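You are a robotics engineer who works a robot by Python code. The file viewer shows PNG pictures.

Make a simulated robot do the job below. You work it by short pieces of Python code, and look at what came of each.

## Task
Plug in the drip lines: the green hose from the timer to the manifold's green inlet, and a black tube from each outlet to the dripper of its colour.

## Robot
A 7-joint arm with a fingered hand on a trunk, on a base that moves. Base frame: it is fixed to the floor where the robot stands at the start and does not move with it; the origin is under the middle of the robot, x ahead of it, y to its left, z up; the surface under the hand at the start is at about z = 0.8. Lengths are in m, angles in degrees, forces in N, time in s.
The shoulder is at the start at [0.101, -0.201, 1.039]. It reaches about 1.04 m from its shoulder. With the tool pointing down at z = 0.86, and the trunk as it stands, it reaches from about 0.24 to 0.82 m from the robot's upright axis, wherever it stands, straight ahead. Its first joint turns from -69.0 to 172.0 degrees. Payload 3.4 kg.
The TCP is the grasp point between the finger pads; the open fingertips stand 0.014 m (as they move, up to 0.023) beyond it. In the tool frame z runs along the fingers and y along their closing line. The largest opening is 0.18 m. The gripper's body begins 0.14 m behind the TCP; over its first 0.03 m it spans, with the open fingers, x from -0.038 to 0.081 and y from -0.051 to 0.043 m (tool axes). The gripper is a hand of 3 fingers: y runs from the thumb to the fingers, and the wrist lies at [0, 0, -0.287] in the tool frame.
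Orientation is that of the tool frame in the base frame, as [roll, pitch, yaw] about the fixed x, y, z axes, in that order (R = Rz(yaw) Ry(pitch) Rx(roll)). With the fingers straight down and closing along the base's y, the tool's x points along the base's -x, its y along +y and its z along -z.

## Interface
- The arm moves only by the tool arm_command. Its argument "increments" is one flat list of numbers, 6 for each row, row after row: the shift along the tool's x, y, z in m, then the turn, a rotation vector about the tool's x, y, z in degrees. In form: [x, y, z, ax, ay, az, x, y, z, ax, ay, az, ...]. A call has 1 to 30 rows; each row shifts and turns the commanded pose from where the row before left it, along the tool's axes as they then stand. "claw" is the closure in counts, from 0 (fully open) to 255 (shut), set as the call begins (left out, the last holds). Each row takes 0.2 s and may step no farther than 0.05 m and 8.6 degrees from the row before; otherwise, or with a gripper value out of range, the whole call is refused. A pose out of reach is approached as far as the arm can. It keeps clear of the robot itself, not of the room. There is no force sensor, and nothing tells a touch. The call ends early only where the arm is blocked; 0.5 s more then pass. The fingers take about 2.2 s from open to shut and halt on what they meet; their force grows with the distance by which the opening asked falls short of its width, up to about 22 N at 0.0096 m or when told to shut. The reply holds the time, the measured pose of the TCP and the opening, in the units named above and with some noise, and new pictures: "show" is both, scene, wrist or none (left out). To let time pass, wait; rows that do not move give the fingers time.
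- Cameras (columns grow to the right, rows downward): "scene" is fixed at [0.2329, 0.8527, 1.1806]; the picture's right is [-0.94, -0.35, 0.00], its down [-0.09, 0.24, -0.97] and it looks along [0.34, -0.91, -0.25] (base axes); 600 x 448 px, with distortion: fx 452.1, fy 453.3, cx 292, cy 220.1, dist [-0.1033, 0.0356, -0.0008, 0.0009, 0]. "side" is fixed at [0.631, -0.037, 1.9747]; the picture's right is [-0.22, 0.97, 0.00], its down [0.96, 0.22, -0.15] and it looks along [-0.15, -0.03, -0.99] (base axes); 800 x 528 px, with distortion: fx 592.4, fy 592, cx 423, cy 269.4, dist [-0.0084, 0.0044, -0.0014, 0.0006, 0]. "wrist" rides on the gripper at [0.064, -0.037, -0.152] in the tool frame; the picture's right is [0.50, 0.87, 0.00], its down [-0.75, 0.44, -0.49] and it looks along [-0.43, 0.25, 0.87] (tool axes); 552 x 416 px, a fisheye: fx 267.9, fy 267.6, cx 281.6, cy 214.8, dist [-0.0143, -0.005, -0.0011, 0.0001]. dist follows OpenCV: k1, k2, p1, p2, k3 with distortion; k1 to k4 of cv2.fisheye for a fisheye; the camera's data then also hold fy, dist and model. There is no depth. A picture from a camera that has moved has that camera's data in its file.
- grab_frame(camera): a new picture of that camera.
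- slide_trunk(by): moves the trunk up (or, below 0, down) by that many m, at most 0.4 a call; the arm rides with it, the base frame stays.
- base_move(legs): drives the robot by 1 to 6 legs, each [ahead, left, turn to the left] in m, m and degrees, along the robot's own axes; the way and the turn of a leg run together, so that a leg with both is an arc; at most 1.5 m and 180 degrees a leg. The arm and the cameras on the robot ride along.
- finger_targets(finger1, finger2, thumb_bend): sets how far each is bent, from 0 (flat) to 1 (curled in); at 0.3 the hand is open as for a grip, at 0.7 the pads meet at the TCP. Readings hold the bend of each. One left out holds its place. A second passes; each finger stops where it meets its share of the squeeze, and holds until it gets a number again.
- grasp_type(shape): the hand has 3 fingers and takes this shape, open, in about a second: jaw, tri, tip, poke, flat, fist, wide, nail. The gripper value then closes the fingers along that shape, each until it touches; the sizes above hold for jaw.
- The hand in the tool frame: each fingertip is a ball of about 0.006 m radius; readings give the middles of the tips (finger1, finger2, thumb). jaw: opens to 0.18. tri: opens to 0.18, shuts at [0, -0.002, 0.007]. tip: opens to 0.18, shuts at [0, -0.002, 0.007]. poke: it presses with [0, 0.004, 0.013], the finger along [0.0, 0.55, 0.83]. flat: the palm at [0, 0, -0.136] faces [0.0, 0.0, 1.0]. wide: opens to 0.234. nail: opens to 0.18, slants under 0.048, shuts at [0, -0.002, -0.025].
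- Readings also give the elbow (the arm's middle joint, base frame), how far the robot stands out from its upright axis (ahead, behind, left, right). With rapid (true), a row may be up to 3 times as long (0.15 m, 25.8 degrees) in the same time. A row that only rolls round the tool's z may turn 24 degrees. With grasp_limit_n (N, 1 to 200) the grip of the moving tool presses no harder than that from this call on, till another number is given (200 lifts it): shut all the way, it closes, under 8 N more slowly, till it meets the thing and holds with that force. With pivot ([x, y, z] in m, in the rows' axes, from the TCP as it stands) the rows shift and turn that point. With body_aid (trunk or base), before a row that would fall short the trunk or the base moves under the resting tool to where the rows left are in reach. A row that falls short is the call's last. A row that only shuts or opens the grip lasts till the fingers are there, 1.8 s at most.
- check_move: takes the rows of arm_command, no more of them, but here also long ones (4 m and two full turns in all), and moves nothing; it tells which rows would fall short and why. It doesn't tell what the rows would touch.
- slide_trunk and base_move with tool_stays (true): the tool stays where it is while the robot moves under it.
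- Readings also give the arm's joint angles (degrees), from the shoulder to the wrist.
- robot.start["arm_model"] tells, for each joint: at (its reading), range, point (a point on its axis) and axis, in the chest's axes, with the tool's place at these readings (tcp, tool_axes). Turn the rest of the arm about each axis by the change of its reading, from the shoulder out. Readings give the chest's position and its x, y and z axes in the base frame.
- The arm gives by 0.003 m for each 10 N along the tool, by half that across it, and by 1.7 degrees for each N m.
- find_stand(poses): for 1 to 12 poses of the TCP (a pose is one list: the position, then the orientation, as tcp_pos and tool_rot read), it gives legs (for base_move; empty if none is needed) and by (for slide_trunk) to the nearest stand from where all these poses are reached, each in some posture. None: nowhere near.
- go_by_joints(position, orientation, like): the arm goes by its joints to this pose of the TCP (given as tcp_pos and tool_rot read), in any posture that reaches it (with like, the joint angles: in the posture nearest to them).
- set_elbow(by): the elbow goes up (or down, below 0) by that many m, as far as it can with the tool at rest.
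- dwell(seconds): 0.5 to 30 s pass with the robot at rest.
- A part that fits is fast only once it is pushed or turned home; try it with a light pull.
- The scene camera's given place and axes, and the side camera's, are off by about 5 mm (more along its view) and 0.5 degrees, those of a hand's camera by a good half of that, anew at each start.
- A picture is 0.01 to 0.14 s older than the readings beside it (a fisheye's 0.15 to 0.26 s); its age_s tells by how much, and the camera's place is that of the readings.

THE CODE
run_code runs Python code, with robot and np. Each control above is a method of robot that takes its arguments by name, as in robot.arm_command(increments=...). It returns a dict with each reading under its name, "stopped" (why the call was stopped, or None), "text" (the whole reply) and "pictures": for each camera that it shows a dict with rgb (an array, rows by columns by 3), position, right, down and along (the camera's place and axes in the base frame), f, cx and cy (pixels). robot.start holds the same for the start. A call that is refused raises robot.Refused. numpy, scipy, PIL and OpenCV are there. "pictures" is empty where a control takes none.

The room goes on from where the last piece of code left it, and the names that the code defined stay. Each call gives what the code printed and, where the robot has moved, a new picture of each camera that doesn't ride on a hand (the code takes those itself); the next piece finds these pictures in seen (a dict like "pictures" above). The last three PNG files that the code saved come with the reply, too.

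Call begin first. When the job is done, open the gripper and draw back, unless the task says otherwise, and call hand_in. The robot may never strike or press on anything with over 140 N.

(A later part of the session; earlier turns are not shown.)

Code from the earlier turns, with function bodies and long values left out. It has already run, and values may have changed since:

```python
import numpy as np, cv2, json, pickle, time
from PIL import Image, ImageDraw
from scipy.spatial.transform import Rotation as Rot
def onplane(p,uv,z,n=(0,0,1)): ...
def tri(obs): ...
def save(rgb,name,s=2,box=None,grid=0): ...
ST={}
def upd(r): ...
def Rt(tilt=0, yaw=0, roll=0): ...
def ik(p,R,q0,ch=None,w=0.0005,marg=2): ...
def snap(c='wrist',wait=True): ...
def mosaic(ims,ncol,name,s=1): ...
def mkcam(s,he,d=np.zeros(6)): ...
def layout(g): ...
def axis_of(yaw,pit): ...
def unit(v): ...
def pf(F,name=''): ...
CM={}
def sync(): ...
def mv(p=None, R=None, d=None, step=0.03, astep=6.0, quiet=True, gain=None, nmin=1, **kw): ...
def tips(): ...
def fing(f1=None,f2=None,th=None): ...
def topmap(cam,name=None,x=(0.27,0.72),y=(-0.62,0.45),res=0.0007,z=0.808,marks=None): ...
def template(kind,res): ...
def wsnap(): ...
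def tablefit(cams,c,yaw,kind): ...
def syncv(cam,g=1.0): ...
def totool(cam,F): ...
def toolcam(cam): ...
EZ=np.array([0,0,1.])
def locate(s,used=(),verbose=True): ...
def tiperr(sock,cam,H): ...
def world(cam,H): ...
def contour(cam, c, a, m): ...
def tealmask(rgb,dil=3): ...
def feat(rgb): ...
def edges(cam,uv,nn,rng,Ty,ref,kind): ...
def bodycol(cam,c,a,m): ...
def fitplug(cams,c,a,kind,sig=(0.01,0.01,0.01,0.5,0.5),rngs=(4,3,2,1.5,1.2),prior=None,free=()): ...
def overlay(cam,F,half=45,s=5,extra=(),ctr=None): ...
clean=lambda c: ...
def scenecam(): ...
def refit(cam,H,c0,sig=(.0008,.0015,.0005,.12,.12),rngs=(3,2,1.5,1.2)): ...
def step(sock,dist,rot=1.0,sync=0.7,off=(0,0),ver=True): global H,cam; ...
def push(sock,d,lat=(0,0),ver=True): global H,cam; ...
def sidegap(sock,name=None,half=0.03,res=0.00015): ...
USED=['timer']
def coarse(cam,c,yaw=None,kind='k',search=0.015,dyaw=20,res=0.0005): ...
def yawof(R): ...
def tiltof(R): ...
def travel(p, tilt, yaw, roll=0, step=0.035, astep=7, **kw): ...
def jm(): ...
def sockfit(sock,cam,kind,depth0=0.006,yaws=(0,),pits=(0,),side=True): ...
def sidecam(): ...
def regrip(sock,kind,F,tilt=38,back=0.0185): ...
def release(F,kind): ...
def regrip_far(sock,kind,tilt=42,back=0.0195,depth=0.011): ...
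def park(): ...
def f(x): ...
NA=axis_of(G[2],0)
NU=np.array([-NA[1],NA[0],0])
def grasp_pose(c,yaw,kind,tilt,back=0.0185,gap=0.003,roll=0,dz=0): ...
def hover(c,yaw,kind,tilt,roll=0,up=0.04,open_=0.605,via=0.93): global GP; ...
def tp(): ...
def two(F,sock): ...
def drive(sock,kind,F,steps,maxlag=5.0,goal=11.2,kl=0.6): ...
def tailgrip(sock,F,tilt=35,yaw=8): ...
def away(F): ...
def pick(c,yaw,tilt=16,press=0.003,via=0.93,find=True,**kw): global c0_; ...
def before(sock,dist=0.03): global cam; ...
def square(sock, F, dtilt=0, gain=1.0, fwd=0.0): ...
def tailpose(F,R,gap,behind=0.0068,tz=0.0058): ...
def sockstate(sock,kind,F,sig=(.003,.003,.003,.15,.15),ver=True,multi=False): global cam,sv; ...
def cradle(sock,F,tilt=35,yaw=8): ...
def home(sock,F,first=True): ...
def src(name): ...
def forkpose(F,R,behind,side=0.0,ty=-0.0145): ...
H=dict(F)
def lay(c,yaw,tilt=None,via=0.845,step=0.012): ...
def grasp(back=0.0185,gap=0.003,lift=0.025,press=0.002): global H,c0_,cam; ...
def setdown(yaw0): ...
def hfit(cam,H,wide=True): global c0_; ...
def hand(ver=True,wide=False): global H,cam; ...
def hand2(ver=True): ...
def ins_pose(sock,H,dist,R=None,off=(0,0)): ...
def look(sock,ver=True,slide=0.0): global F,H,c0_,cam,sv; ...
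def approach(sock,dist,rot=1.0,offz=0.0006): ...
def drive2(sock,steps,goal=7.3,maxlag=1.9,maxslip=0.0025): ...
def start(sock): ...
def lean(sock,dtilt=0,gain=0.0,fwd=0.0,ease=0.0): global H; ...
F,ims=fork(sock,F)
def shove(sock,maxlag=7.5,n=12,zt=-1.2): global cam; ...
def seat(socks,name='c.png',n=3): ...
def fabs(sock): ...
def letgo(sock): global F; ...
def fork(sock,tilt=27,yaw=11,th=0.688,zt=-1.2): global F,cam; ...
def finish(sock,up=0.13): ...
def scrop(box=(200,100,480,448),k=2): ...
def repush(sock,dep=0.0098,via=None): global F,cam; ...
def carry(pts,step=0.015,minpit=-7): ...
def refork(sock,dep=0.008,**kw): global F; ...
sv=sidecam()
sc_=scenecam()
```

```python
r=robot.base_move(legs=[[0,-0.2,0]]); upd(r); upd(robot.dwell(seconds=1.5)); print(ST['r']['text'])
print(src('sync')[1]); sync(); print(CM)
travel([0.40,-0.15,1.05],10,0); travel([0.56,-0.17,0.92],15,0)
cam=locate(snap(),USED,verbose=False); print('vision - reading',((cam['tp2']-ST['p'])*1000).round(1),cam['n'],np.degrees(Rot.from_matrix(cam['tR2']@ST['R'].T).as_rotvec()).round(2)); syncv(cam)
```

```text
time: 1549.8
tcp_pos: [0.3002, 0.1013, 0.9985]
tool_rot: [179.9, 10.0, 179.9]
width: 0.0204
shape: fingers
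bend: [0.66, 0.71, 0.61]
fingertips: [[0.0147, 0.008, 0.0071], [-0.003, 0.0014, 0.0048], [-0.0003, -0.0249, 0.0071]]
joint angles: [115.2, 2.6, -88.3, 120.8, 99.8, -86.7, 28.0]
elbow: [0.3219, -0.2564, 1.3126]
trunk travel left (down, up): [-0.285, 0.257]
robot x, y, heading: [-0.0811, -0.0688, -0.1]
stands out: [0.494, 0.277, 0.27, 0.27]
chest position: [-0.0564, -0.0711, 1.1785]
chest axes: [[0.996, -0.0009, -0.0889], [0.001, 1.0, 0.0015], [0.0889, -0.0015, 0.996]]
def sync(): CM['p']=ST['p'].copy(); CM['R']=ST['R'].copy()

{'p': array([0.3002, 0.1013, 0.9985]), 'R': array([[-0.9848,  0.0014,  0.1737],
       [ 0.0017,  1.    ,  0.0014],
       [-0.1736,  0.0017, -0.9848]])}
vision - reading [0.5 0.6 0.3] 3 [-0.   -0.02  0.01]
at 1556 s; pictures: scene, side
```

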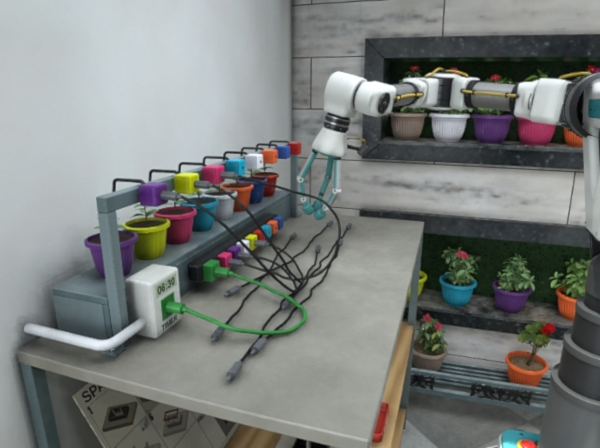

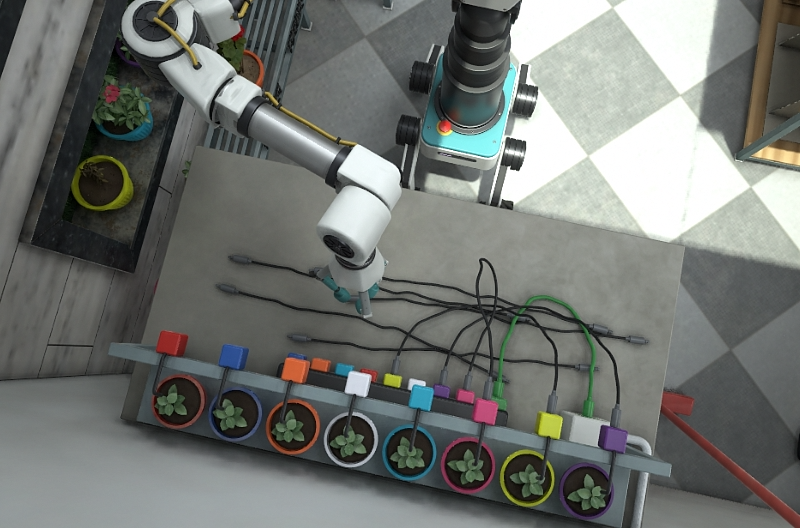

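```python
pick([0.528,-0.437],-88,tilt=7,roll=-8,press=0.003,via=0.93)
q=np.array(ST['r']['joint angles'],float)
for p,t,y in [([0.50,-0.56,0.87],7,-90),([0.47,-0.68,0.92],9,-85),([0.46,-0.66,1.05],15,-70),([0.45,-0.58,1.2],25,-55),([0.44,-0.48,1.32],35,-45),([0.43,-0.42,1.38],40,-45),([0.43,-0.30,1.28],35,-30),([0.46,-0.18,1.12],25,-10),([0.5,-0.1,0.95],15,0)]:
    q,e=ik(np.array(p),Rt(t,y),q); print(p,t,y,q.round(0),'%.4f'%e)
```

```text
side 0.075 [ 0.526  -0.4355  0.8055] -90.0
hover c [ 0.529  -0.4344  0.8055] yaw -88.9 pit -0.1 sd [0.07 0.14 0.2 ] [0.4 0.5] inl 36
score 0.094 shift [3.  1.1 0. ] J (array([ 96.8,  48.2, -98.5,  88. ,  90.6, -93.5,  39. ]), np.float64(21.5)) elbow [0.2396, -0.5369, 1.1844]
down lag [-0.2  1.   0.4]
in tool [ -6.  -11.9  13.7] [-0.994 -0.005  0.11 ] inl 25 tips [6.5, 2.9, 5.6, -3.9, 1.1, 5.9, -0.3, -29.2, 7.3]
press lag [-0.2 -1.5  1.1] [4.4, 0.8, 6.2, -4.5, 1.5, 6.2, -0.3, -29.2, 7.3]
closed lag [ 0.1 -0.   1.3] [3.1, 2.8, 6.8, -6.0, 2.2, 6.4, 0.1, -18.7, 10.6]
closed c [-0.0069 -0.0083  0.0115] yaw -181.6 pit 4.7 sd [0.45 0.21 0.89] [0.6 0.8] inl 13
lag [ 0.1 -0.   1.3] tips [3.1, 2.8, 6.8, -6.0, 2.2, 6.4, 0.1, -18.7, 10.6]
H [-7.2 -7.6 11.5] 181.7 3.8 inl 23 [3.1, 2.8, 6.8, -6.4, 3.8, 7.1, 0.1, -18.7, 10.6] Jm 23
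span 22.0
[0.5, -0.56, 0.87] 7 -90 [ 94.  66. -94.  96.  83. -89.  30.] 0.0000
[0.47, -0.68, 0.92] 9 -85 [ 97.  74. -91.  89.  82. -93.  10.] 0.0000
[0.46, -0.66, 1.05] 15 -70 [ 117.   75.  -97.   97.   82. -104.   -0.] 0.0001
[0.45, -0.58, 1.2] 25 -55 [ 137.   69. -102.  107.   87. -113.   -4.] 0.0001
[0.44, -0.48, 1.32] 35 -45 [ 154.   57. -107.  111.   94. -113.   -3.] 0.0001
[0.43, -0.42, 1.38] 40 -45 [ 161.   47. -109.  108.   99. -113.    1.] 0.0001
[0.43, -0.3, 1.28] 35 -30 [ 148.   47.  -97.  122.  103. -106.    9.] 0.0001
[0.46, -0.18, 1.12] 25 -10 [129.  41. -96. 128.  95. -90.   5.] 0.0001
[0.5, -0.1, 0.95] 15 0 [ 108.   31. -100.  117.   84.  -81.   -3.] 0.0000
at 1580 s; pictures: scene, side, a.png
```

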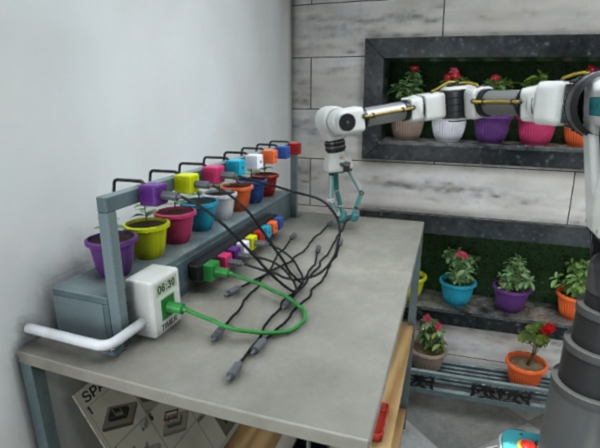

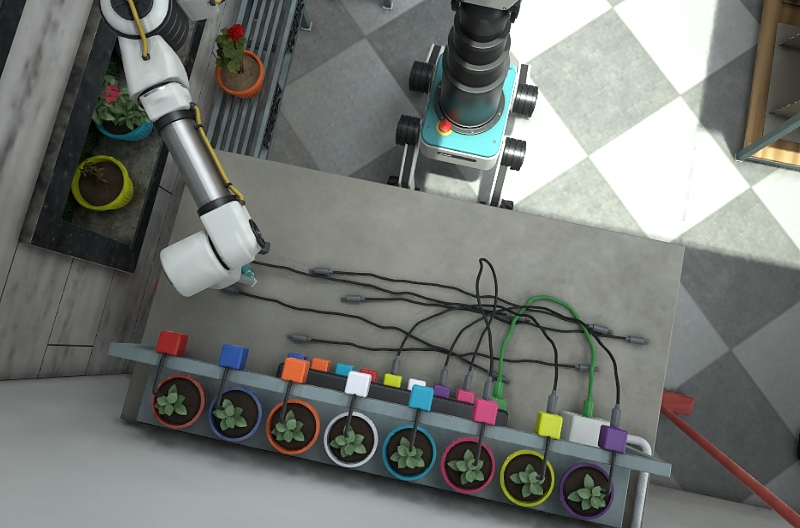

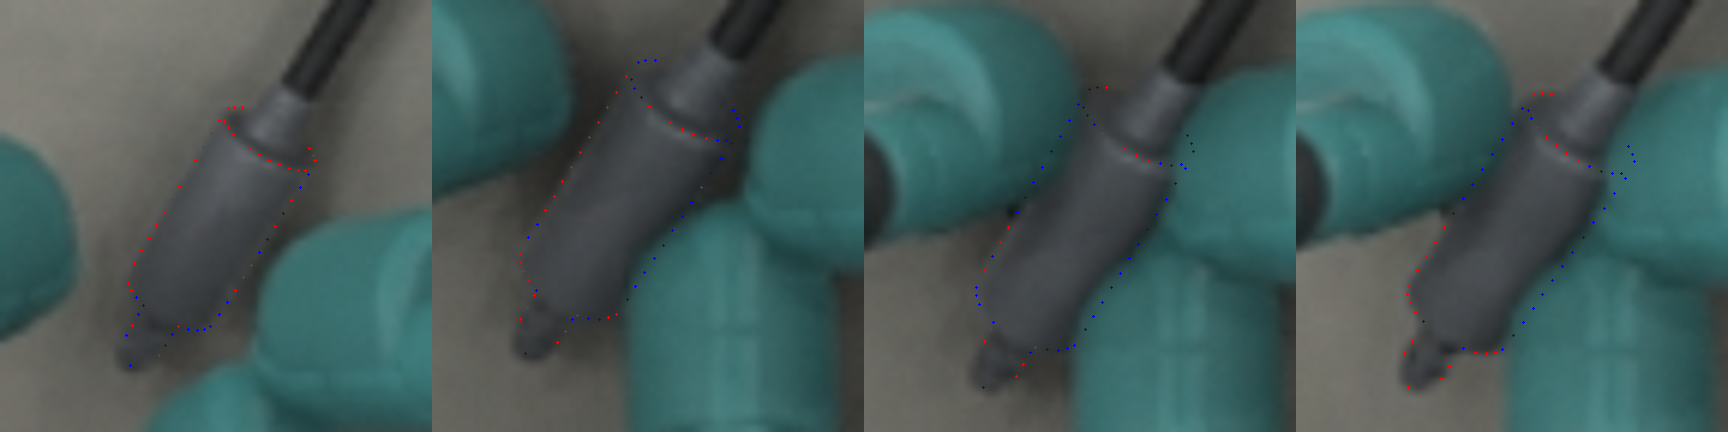

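```python
def tcrop(x=(0.42,0.70),y=(-0.25,0.30),res=0.0006): return np.array(topmap(sidecam(),None,x=x,y=y,res=res))
ims=[]
for y in (-0.47,-0.51,-0.55):
    travel([0.53,y,0.85],7,-89,step=0.008); ims.append(tcrop()); hand()
    if H['c'][0]>-0.003: break
mosaic(ims,2,'b.png')
```

```text
H [-7.2 -7.6 11.4] 181.9 3.6 inl 23 [3.1, 2.8, 6.8, -6.4, 3.8, 7.1, 0.1, -18.7, 10.6] Jm 28
H [-7.2 -7.6 11.3] 181.9 3.7 inl 23 [3.1, 2.8, 6.8, -6.4, 3.8, 7.1, 0.1, -18.7, 10.6] Jm 29
H [-7.3 -7.1 11.5] 183.0 3.8 inl 20 [3.1, 2.8, 6.8, -6.4, 3.8, 7.1, 0.1, -18.7, 10.6] Jm 29
at 1589 s; pictures: scene, side, b.png
```

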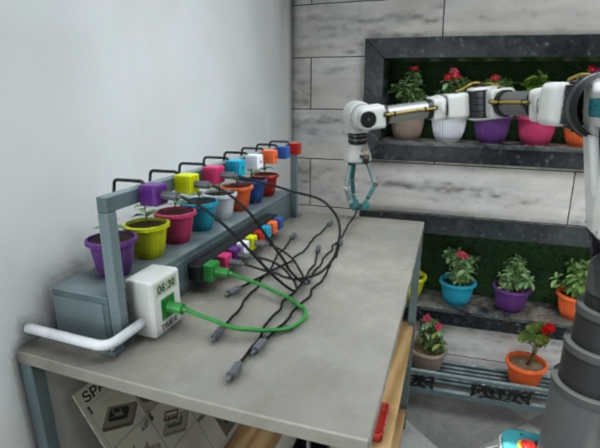

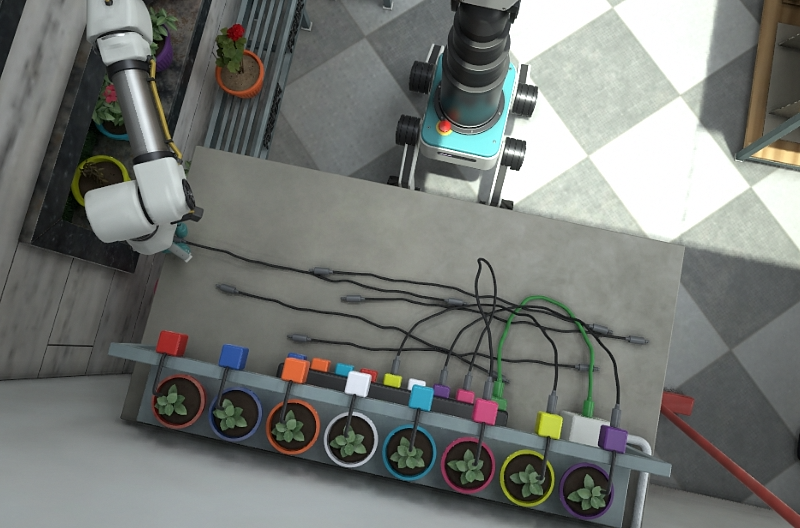

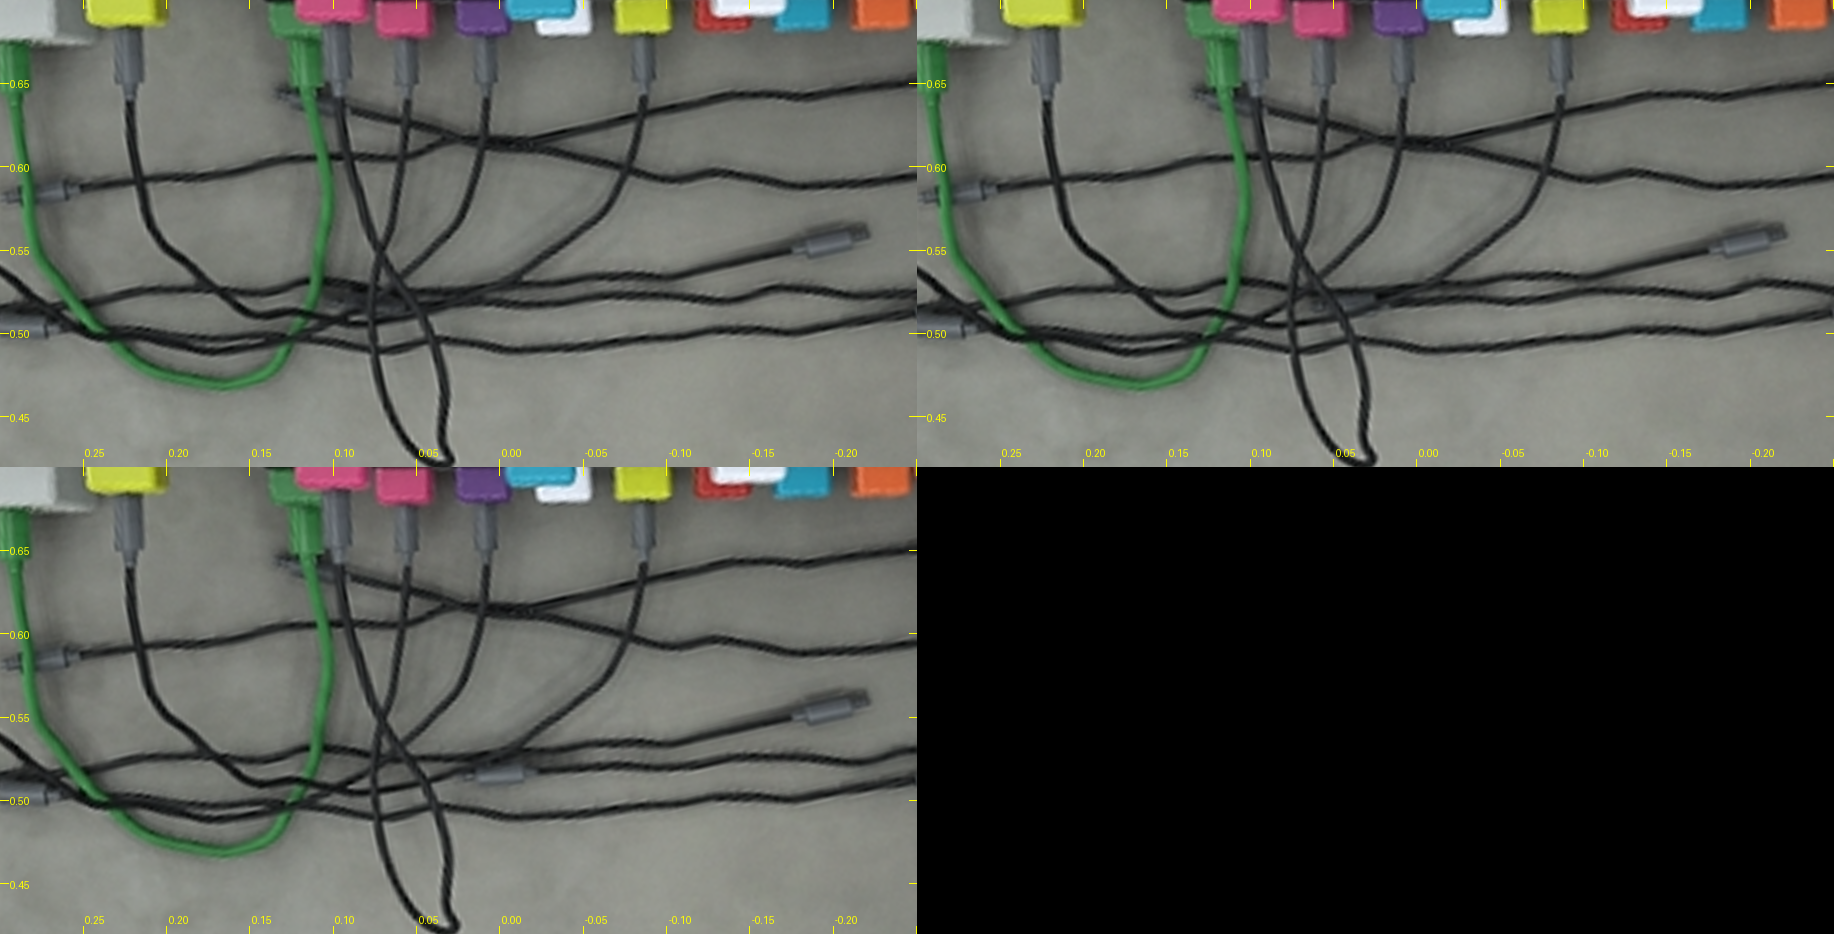

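```python
pts=[([0.51,-0.60,1.0],12,-78),([0.49,-0.57,1.15],22,-62),([0.47,-0.50,1.28],32,-50)]
ok=carry(pts,step=0.015); save(scrop((260,0,480,330),3),'b.png',1); print(jm())
```

```text
H [-7.3 -7.8 11.3] 182.4 0.5 inl 23 [3.1, 2.8, 6.8, -6.4, 3.8, 7.1, 0.1, -18.7, 10.6] Jm 14
H [-7.6 -7.9 11.4] 181.9 0.8 inl 24 [3.1, 2.8, 6.8, -6.4, 3.8, 7.1, 0.1, -18.7, 10.6] Jm 2
H [-8.  -7.9 11.6] 181.8 0.1 inl 26 [3.1, 2.8, 6.8, -6.2, 3.6, 6.9, 0.1, -18.7, 10.6] Jm 3
(array([ 148.6,   56.8, -107.1,  107.1,   91.9, -112.2,   -0.1]), np.float64(2.799999999999997))
at 1603 s; pictures: scene, side, a.png, b.png
```

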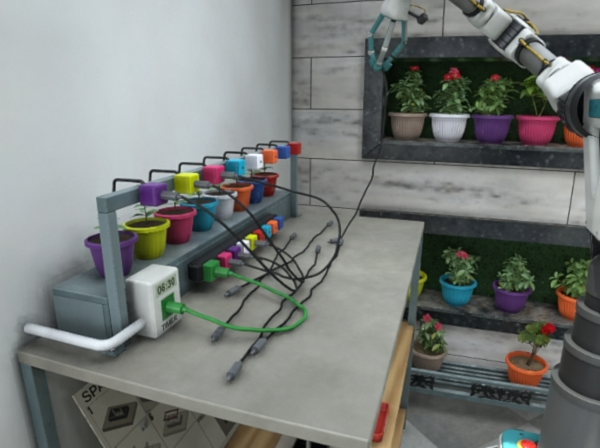

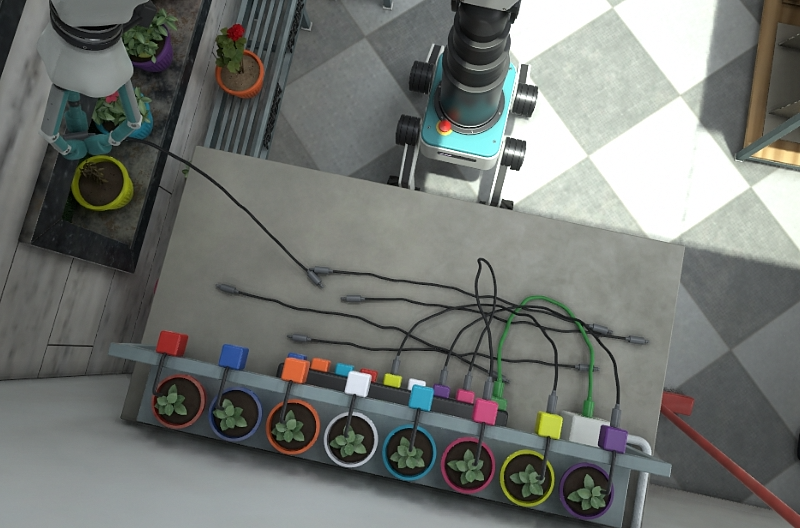

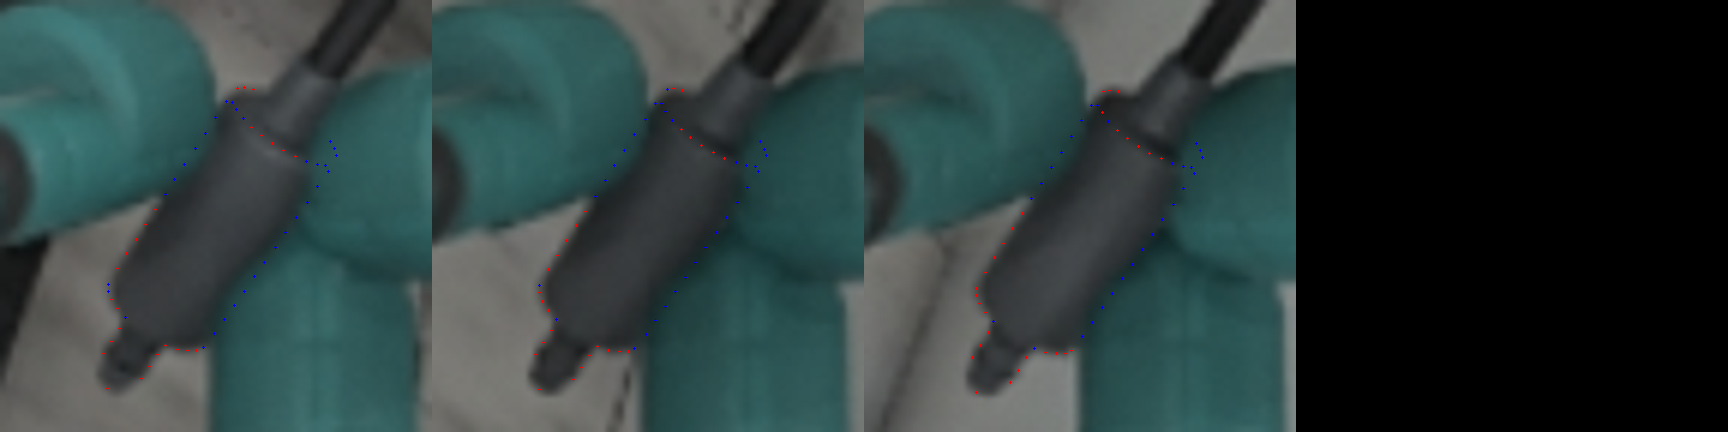

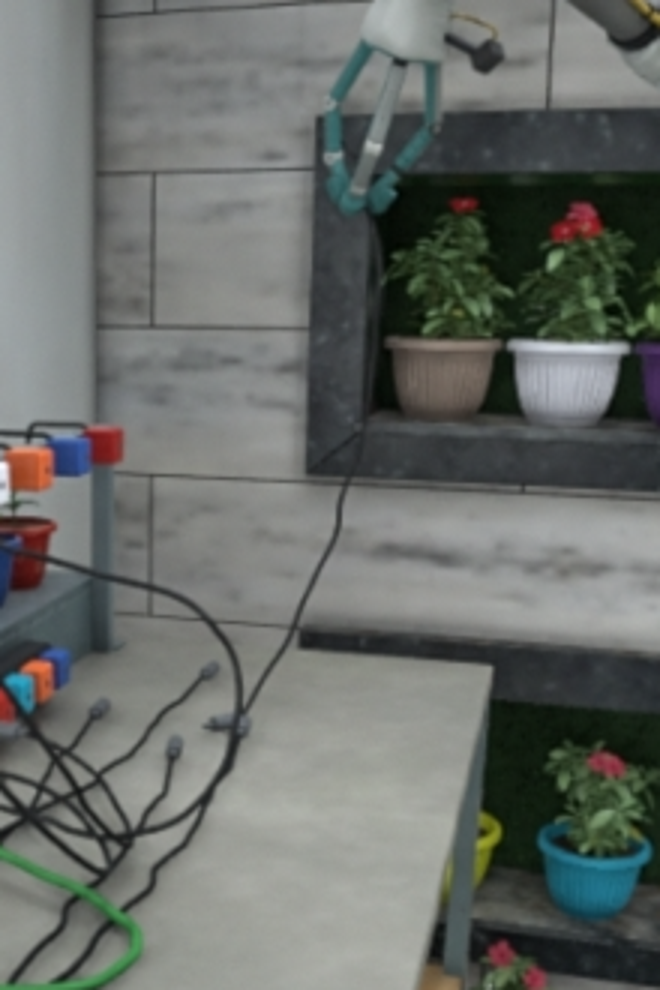

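```python
ok=carry([([0.47,-0.42,1.39],42,-45)],step=0.008); robot.dwell(seconds=2); save(scrop((260,0,480,330),3),'b.png',1); print(jm())
```

```text
H [-8.  -7.7 11.5] 181.9 -0.2 inl 27 [3.1, 2.8, 6.8, -5.8, 4.2, 6.9, 0.1, -18.7, 10.6] Jm -0
(array([ 153.2,   45.1, -102. ,  103.4,   91.7, -115.4,   -1. ]), np.float64(-0.4000000000000057))
at 1612 s; pictures: scene, side, a.png, b.png
```

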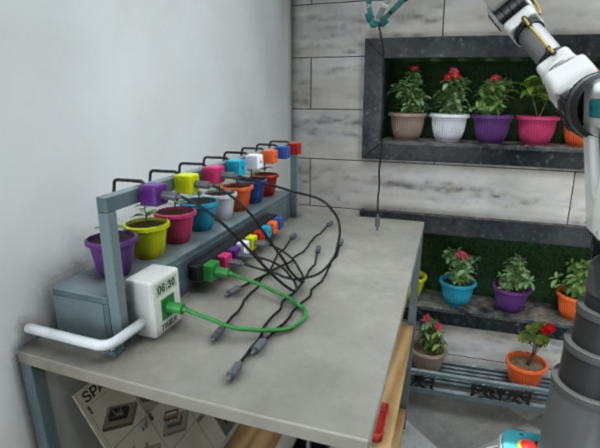

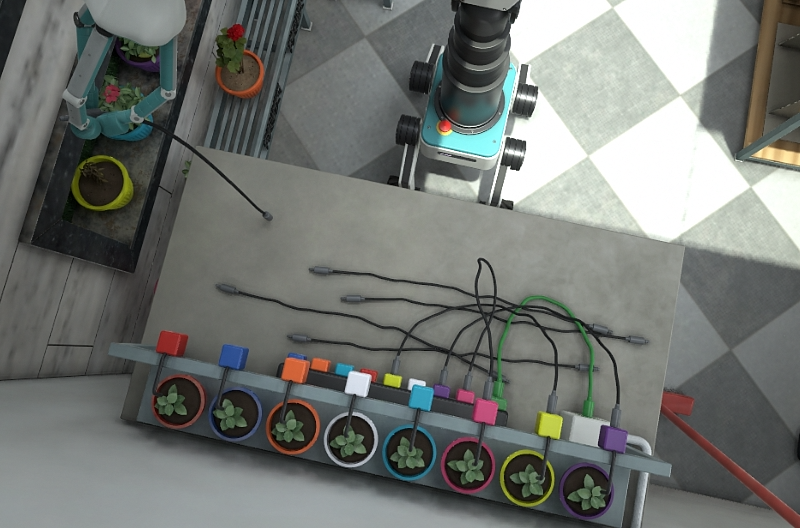

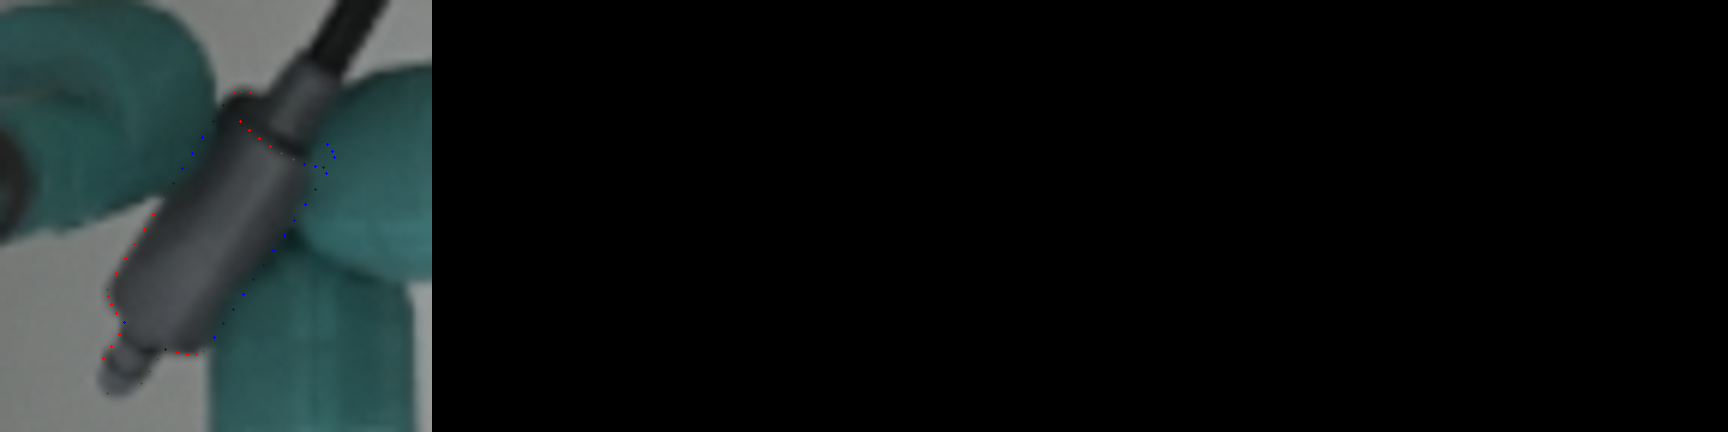

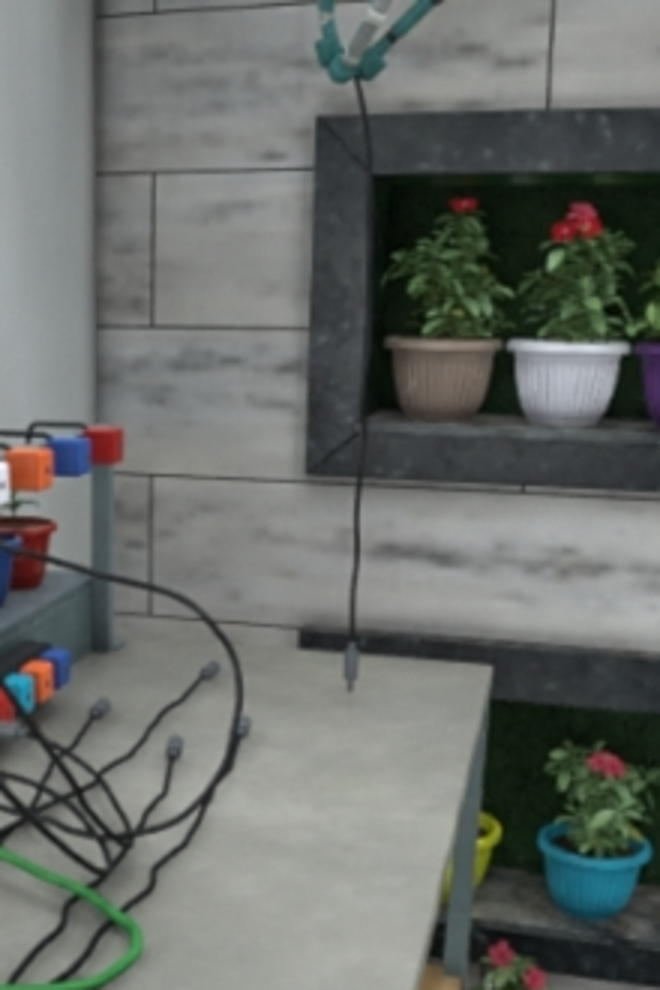

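```python
travel([0.46,-0.46,1.385],42,-45,step=0.006); robot.dwell(seconds=1.5); ims=[]
for p,t,y in [([0.455,-0.42,1.355],40,-40),([0.45,-0.29,1.30],35,-20),([0.45,-0.17,1.20],25,5)]:
    travel(p,t,y,step=0.01); ims.append(scrop((260,60,480,330),2))
hand(); mosaic(ims,3,'b.png')
```

```text
H [-8.1 -7.7 11.7] 182.1 -2.1 inl 24 [3.1, 2.8, 6.8, -5.8, 4.2, 6.9, 0.1, -18.7, 10.6] Jm 22
at 1629 s; pictures: scene, side, b.png
```

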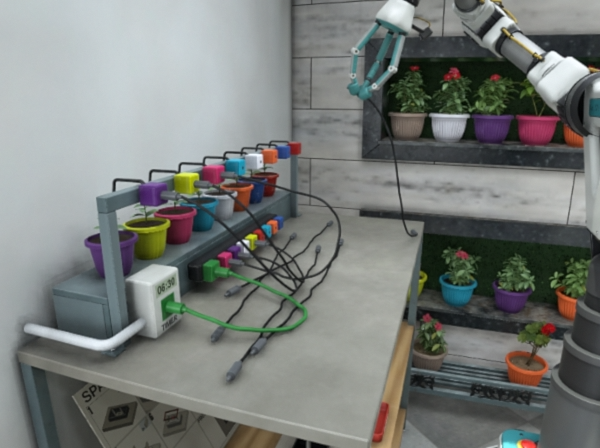

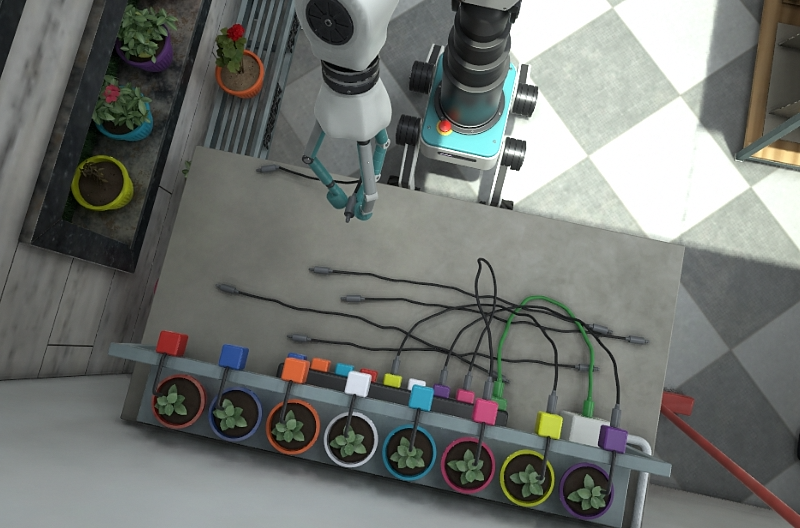

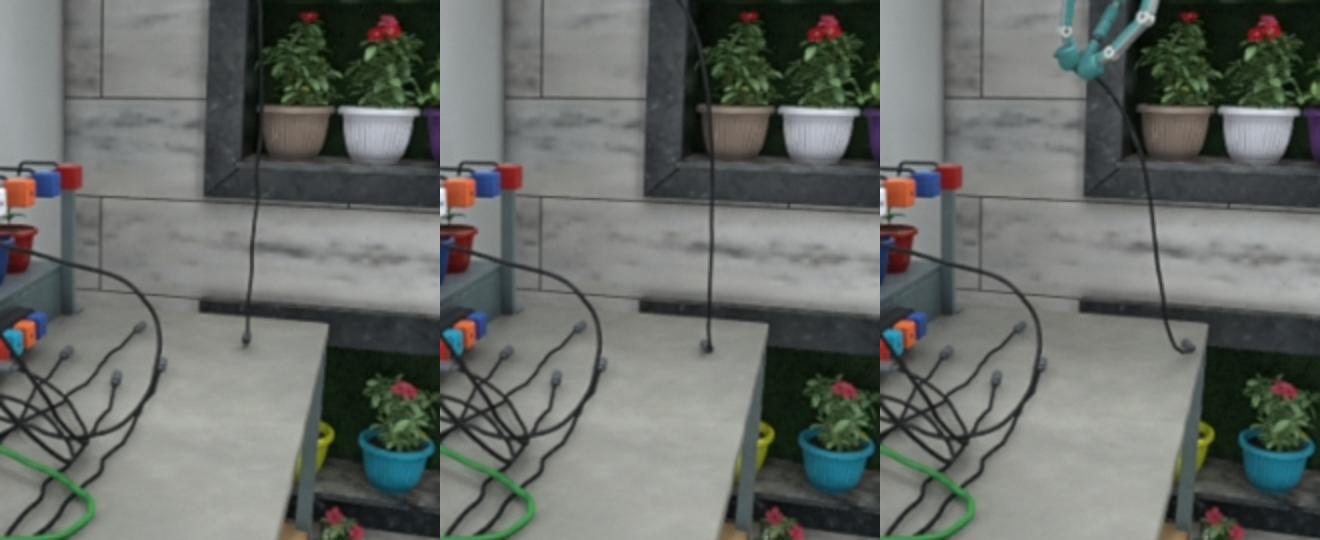

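```python
ims=[]
for p,t,y in [([0.53,-0.15,1.25],25,25),([0.58,-0.13,1.26],25,40)]:
    travel(p,t,y,step=0.008); ims.append(scrop((260,60,480,330),2))
hand(); mosaic(ims,3,'b.png'); topmap(sidecam(),'a.png',y=(-0.62,0.1))
```

```text
H [-8.3 -7.6 11.9] 181.9 -2.7 inl 23 [3.1, 2.8, 6.8, -5.8, 4.2, 6.9, 0.1, -18.7, 10.6] Jm 27
at 1637 s; pictures: scene, side, b.png, a.png
```

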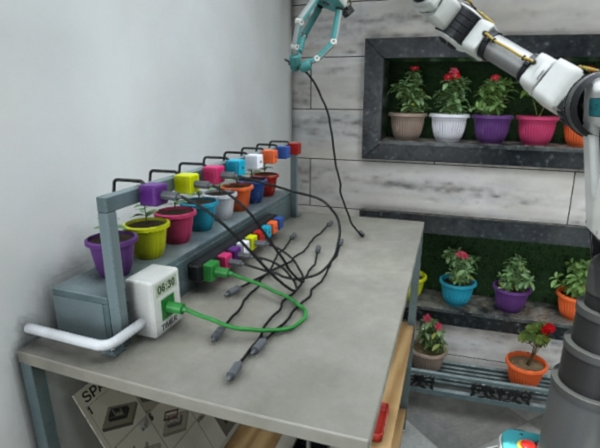

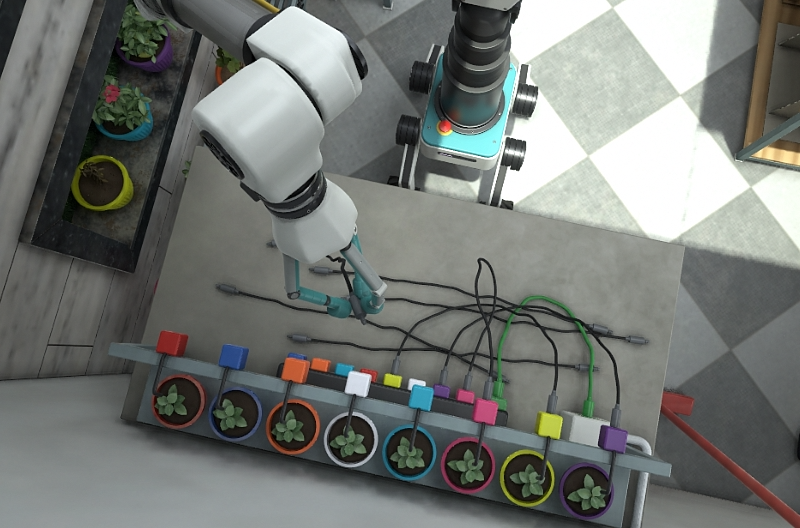

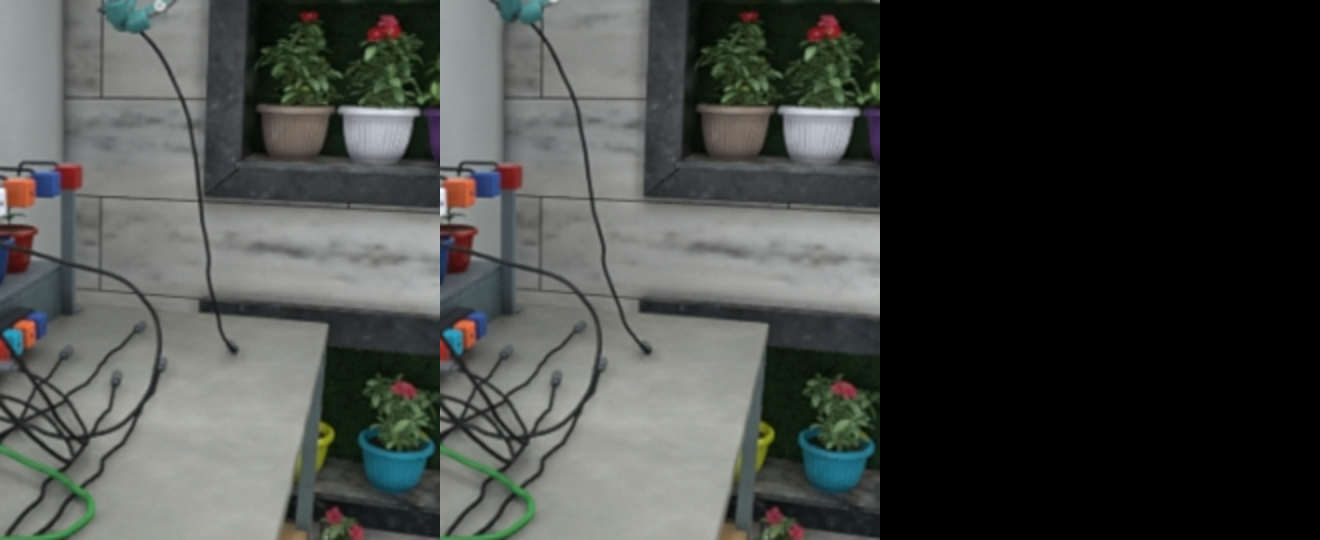

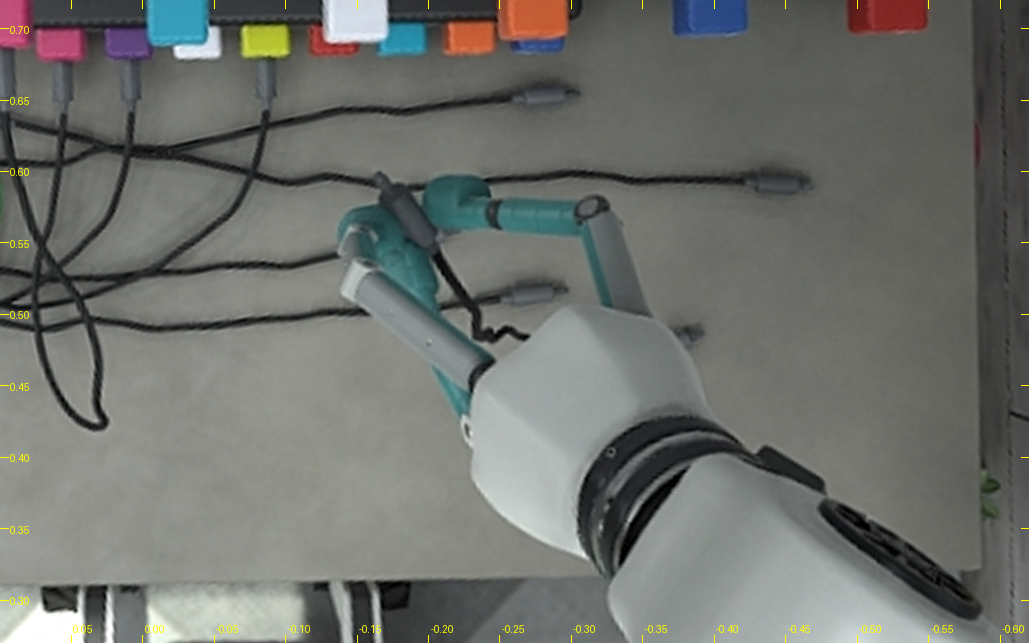

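```python
ims=[]
for p,t,y in [([0.58,-0.11,1.12],20,40),([0.58,-0.08,0.98],14,30),([0.59,-0.05,0.89],9,10)]:
    travel(p,t,y,step=0.012); ims.append(scrop((260,130,480,330),2))
hand(); mosaic(ims,3,'b.png')
```

```text
H [-8.1 -7.5 12.2] 181.8 -1.2 inl 24 [3.1, 2.8, 6.8, -6.7, 4.3, 7.0, 0.1, -18.7, 10.6] Jm 40
at 1650 s; pictures: scene, side, b.png
```

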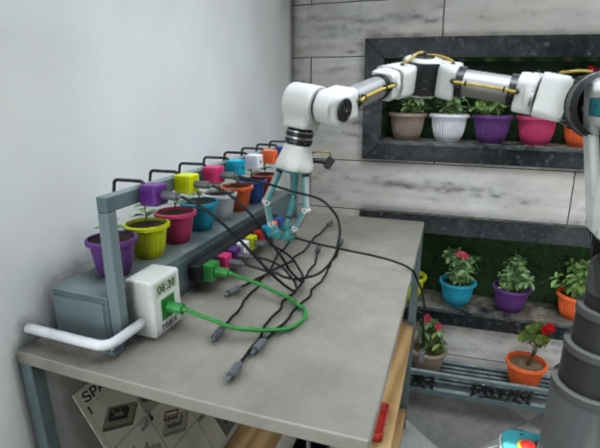

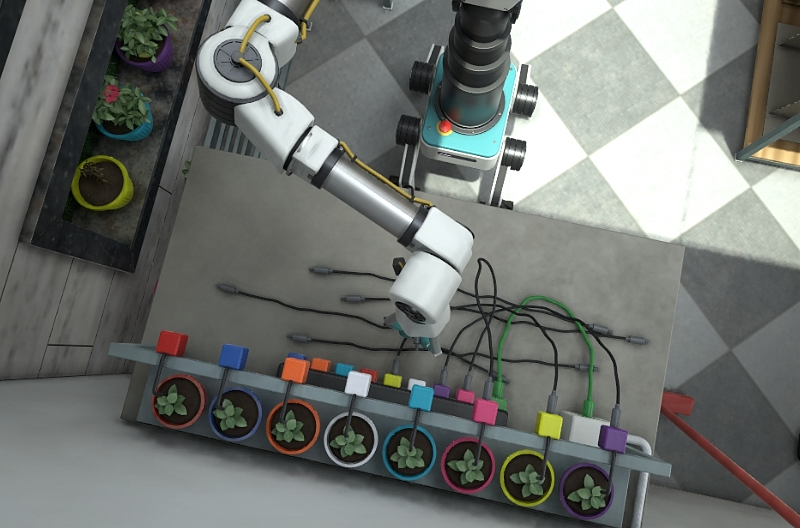

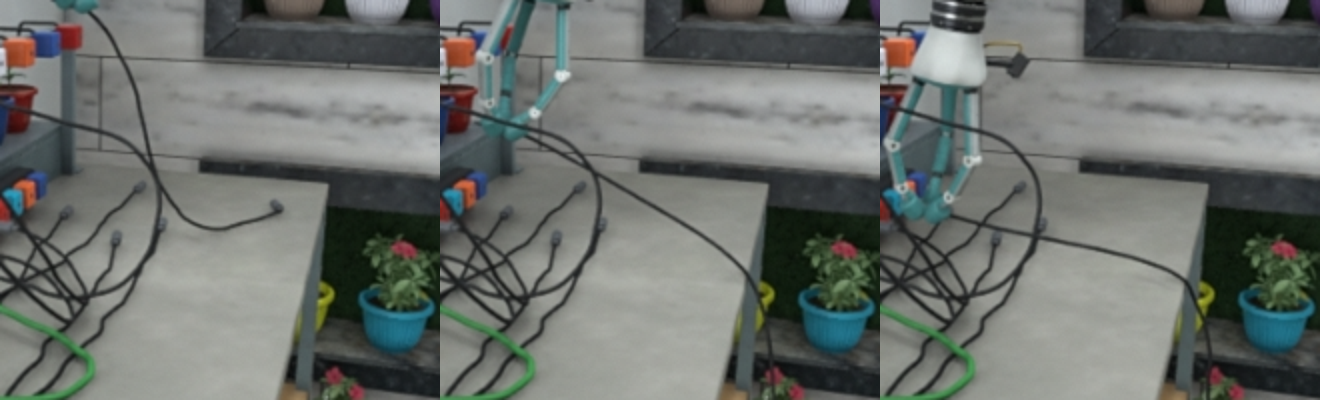

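```python
open('lib25.py','w').write('''
def drive2(sock,steps,goal=6.8,maxlag=2.6,maxslip=0.0025,steer=0.5):
    x0=H['c'][0]; ims=[]
    for d in steps:
        lat=np.zeros(3)
        if F['tip'][0]>2.0:
            an=F['ang']-[0,1.5]; an=np.sign(an)*np.maximum(abs(an)-1,0); s=np.clip(an*0.5*steer,-1.5,1.5)/1000
            s[(s*F['lag'][1:]<0)&(abs(F['lag'][1:])>1.3)]=0
            lat=F['lag']/1000*[0,0.2,0.2]+NU*s[0]+EZ*s[1]
            if abs(F['ang']).max()>6: d=d*0.5
        mv(d=NA*d+lat,step=0.002,nmin=2,gain=0); ims.append(look(sock,slide=d))
        if F['tip'][0]>goal or F['lag'][0]<-maxlag or abs(F['ang']).max()>14 or H['c'][0]-x0>maxslip: break
    return ims
def start(sock):
    ims=[approach(sock,0.012),approach(sock,0.005,0.5),approach(sock,0.003,0)]
    p,R=ins_pose(sock,H,0.002,CM['R'],(0,0.0006)); corr=(p-CM['p'])*1000; print('corr',corr.round(1))
    if np.hypot(*corr[1:])>1.2: ims.append(approach(sock,0.003,0)); p,R=ins_pose(sock,H,0.002,CM['R'],(0,0.0006))
    mv(p,R,nmin=2,gain=0); i2=drive2(sock,[0.003,0.002,0.002,0.002,0.0015,0.0015,0.0015,0.0015])
    mosaic([ims[0],ims[-1]]+i2,5,'a.png')
''')
exec(compile(open('lib25.py').read(),'lib25.py','exec'))
sock='m_white'; MINT=7
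before(sock); start(sock); save(scrop((200,110,340,290),5),'b.png',1)
```

```text
H [-8.2 -7.5 12.3] 181.7 -1.1 inl 22 [3.1, 2.8, 6.8, -6.7, 4.3, 7.0, 0.1, -18.7, 10.6] Jm 40
H [-7.8 -7.1 12.3] 180.7 1.4 inl 19 [3.1, 2.8, 6.8, -6.7, 4.3, 7.0, 0.1, -18.7, 10.6] Jm 34
before (array([-30.2455,   1.3838,  -1.0545]), array([0.9771, 5.8026])) 4
H [-8.  -7.2 11.9] 179.8 -0.0 inl 19 tip [-12.    0.5   1.2] ang [0.8 7. ] lag [-0.1  0.2 -0.4] n 3 tilt 7
H [-8.  -7.5 11.9] 180.9 -0.3 inl 21 tip [-4.4 -1.   0.5] ang [-0.8  7.3] lag [ 0.6 -0.1 -0.3] n 3 tilt 7
H [-7.8 -7.5 11.7] 180.9 0.7 inl 22 tip [-3.2  0.1  0.5] ang [-0.8  6.3] lag [0.  0.1 0.2] n 3 tilt 7
corr [ 1.2 -0.1  0.1]
H [-7.5 -7.5 11.9] 180.5 2.6 inl 20 tip [ 1.1  0.4 -0.8] ang [-0.4  4.4] lag [ 0.3  0.2 -0.4] n 3 tilt 7
H [-7.6 -7.9 11.9] 179.8 1.8 inl 22 tip [ 2.4  0.1 -0.1] ang [0.4 5.3] lag [-0.5  0.1 -0. ] n 3 tilt 7
H [-7.1 -7.7 11.8] 180.9 3.1 inl 18 tip [ 3.3 -0.8  0.3] ang [-0.8  3.7] lag [-1.1 -0.6  0.3] n 3 tilt 7
H [-6.7 -7.8 11.8] 181.0 3.9 inl 18 tip [ 4.4 -0.7 -0. ] ang [-0.9  2.9] lag [-1.7 -0.2  0.1] n 3 tilt 7
H [-6.7 -7.5 11.7] 181.9 4.1 inl 18 tip [ 5.8 -1.1  0.3] ang [-1.7  2.7] lag [-1.7 -0.5  0.2] n 3 tilt 7
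H [-6.2 -7.7 11.6] 179.1 4.0 inl 21 tip [ 6.3 -0.   0.3] ang [1.  2.7] lag [-2.3 -0.3  0.2] n 3 tilt 7
H [-5.8 -7.3 11.5] 178.2 4.3 inl 21 tip [6.9 0.3 0.6] ang [1.9 2.4] lag [-2.7 -0.6  0.4] n 3 tilt 7
at 1676 s; pictures: scene, side, a.png, b.png
```

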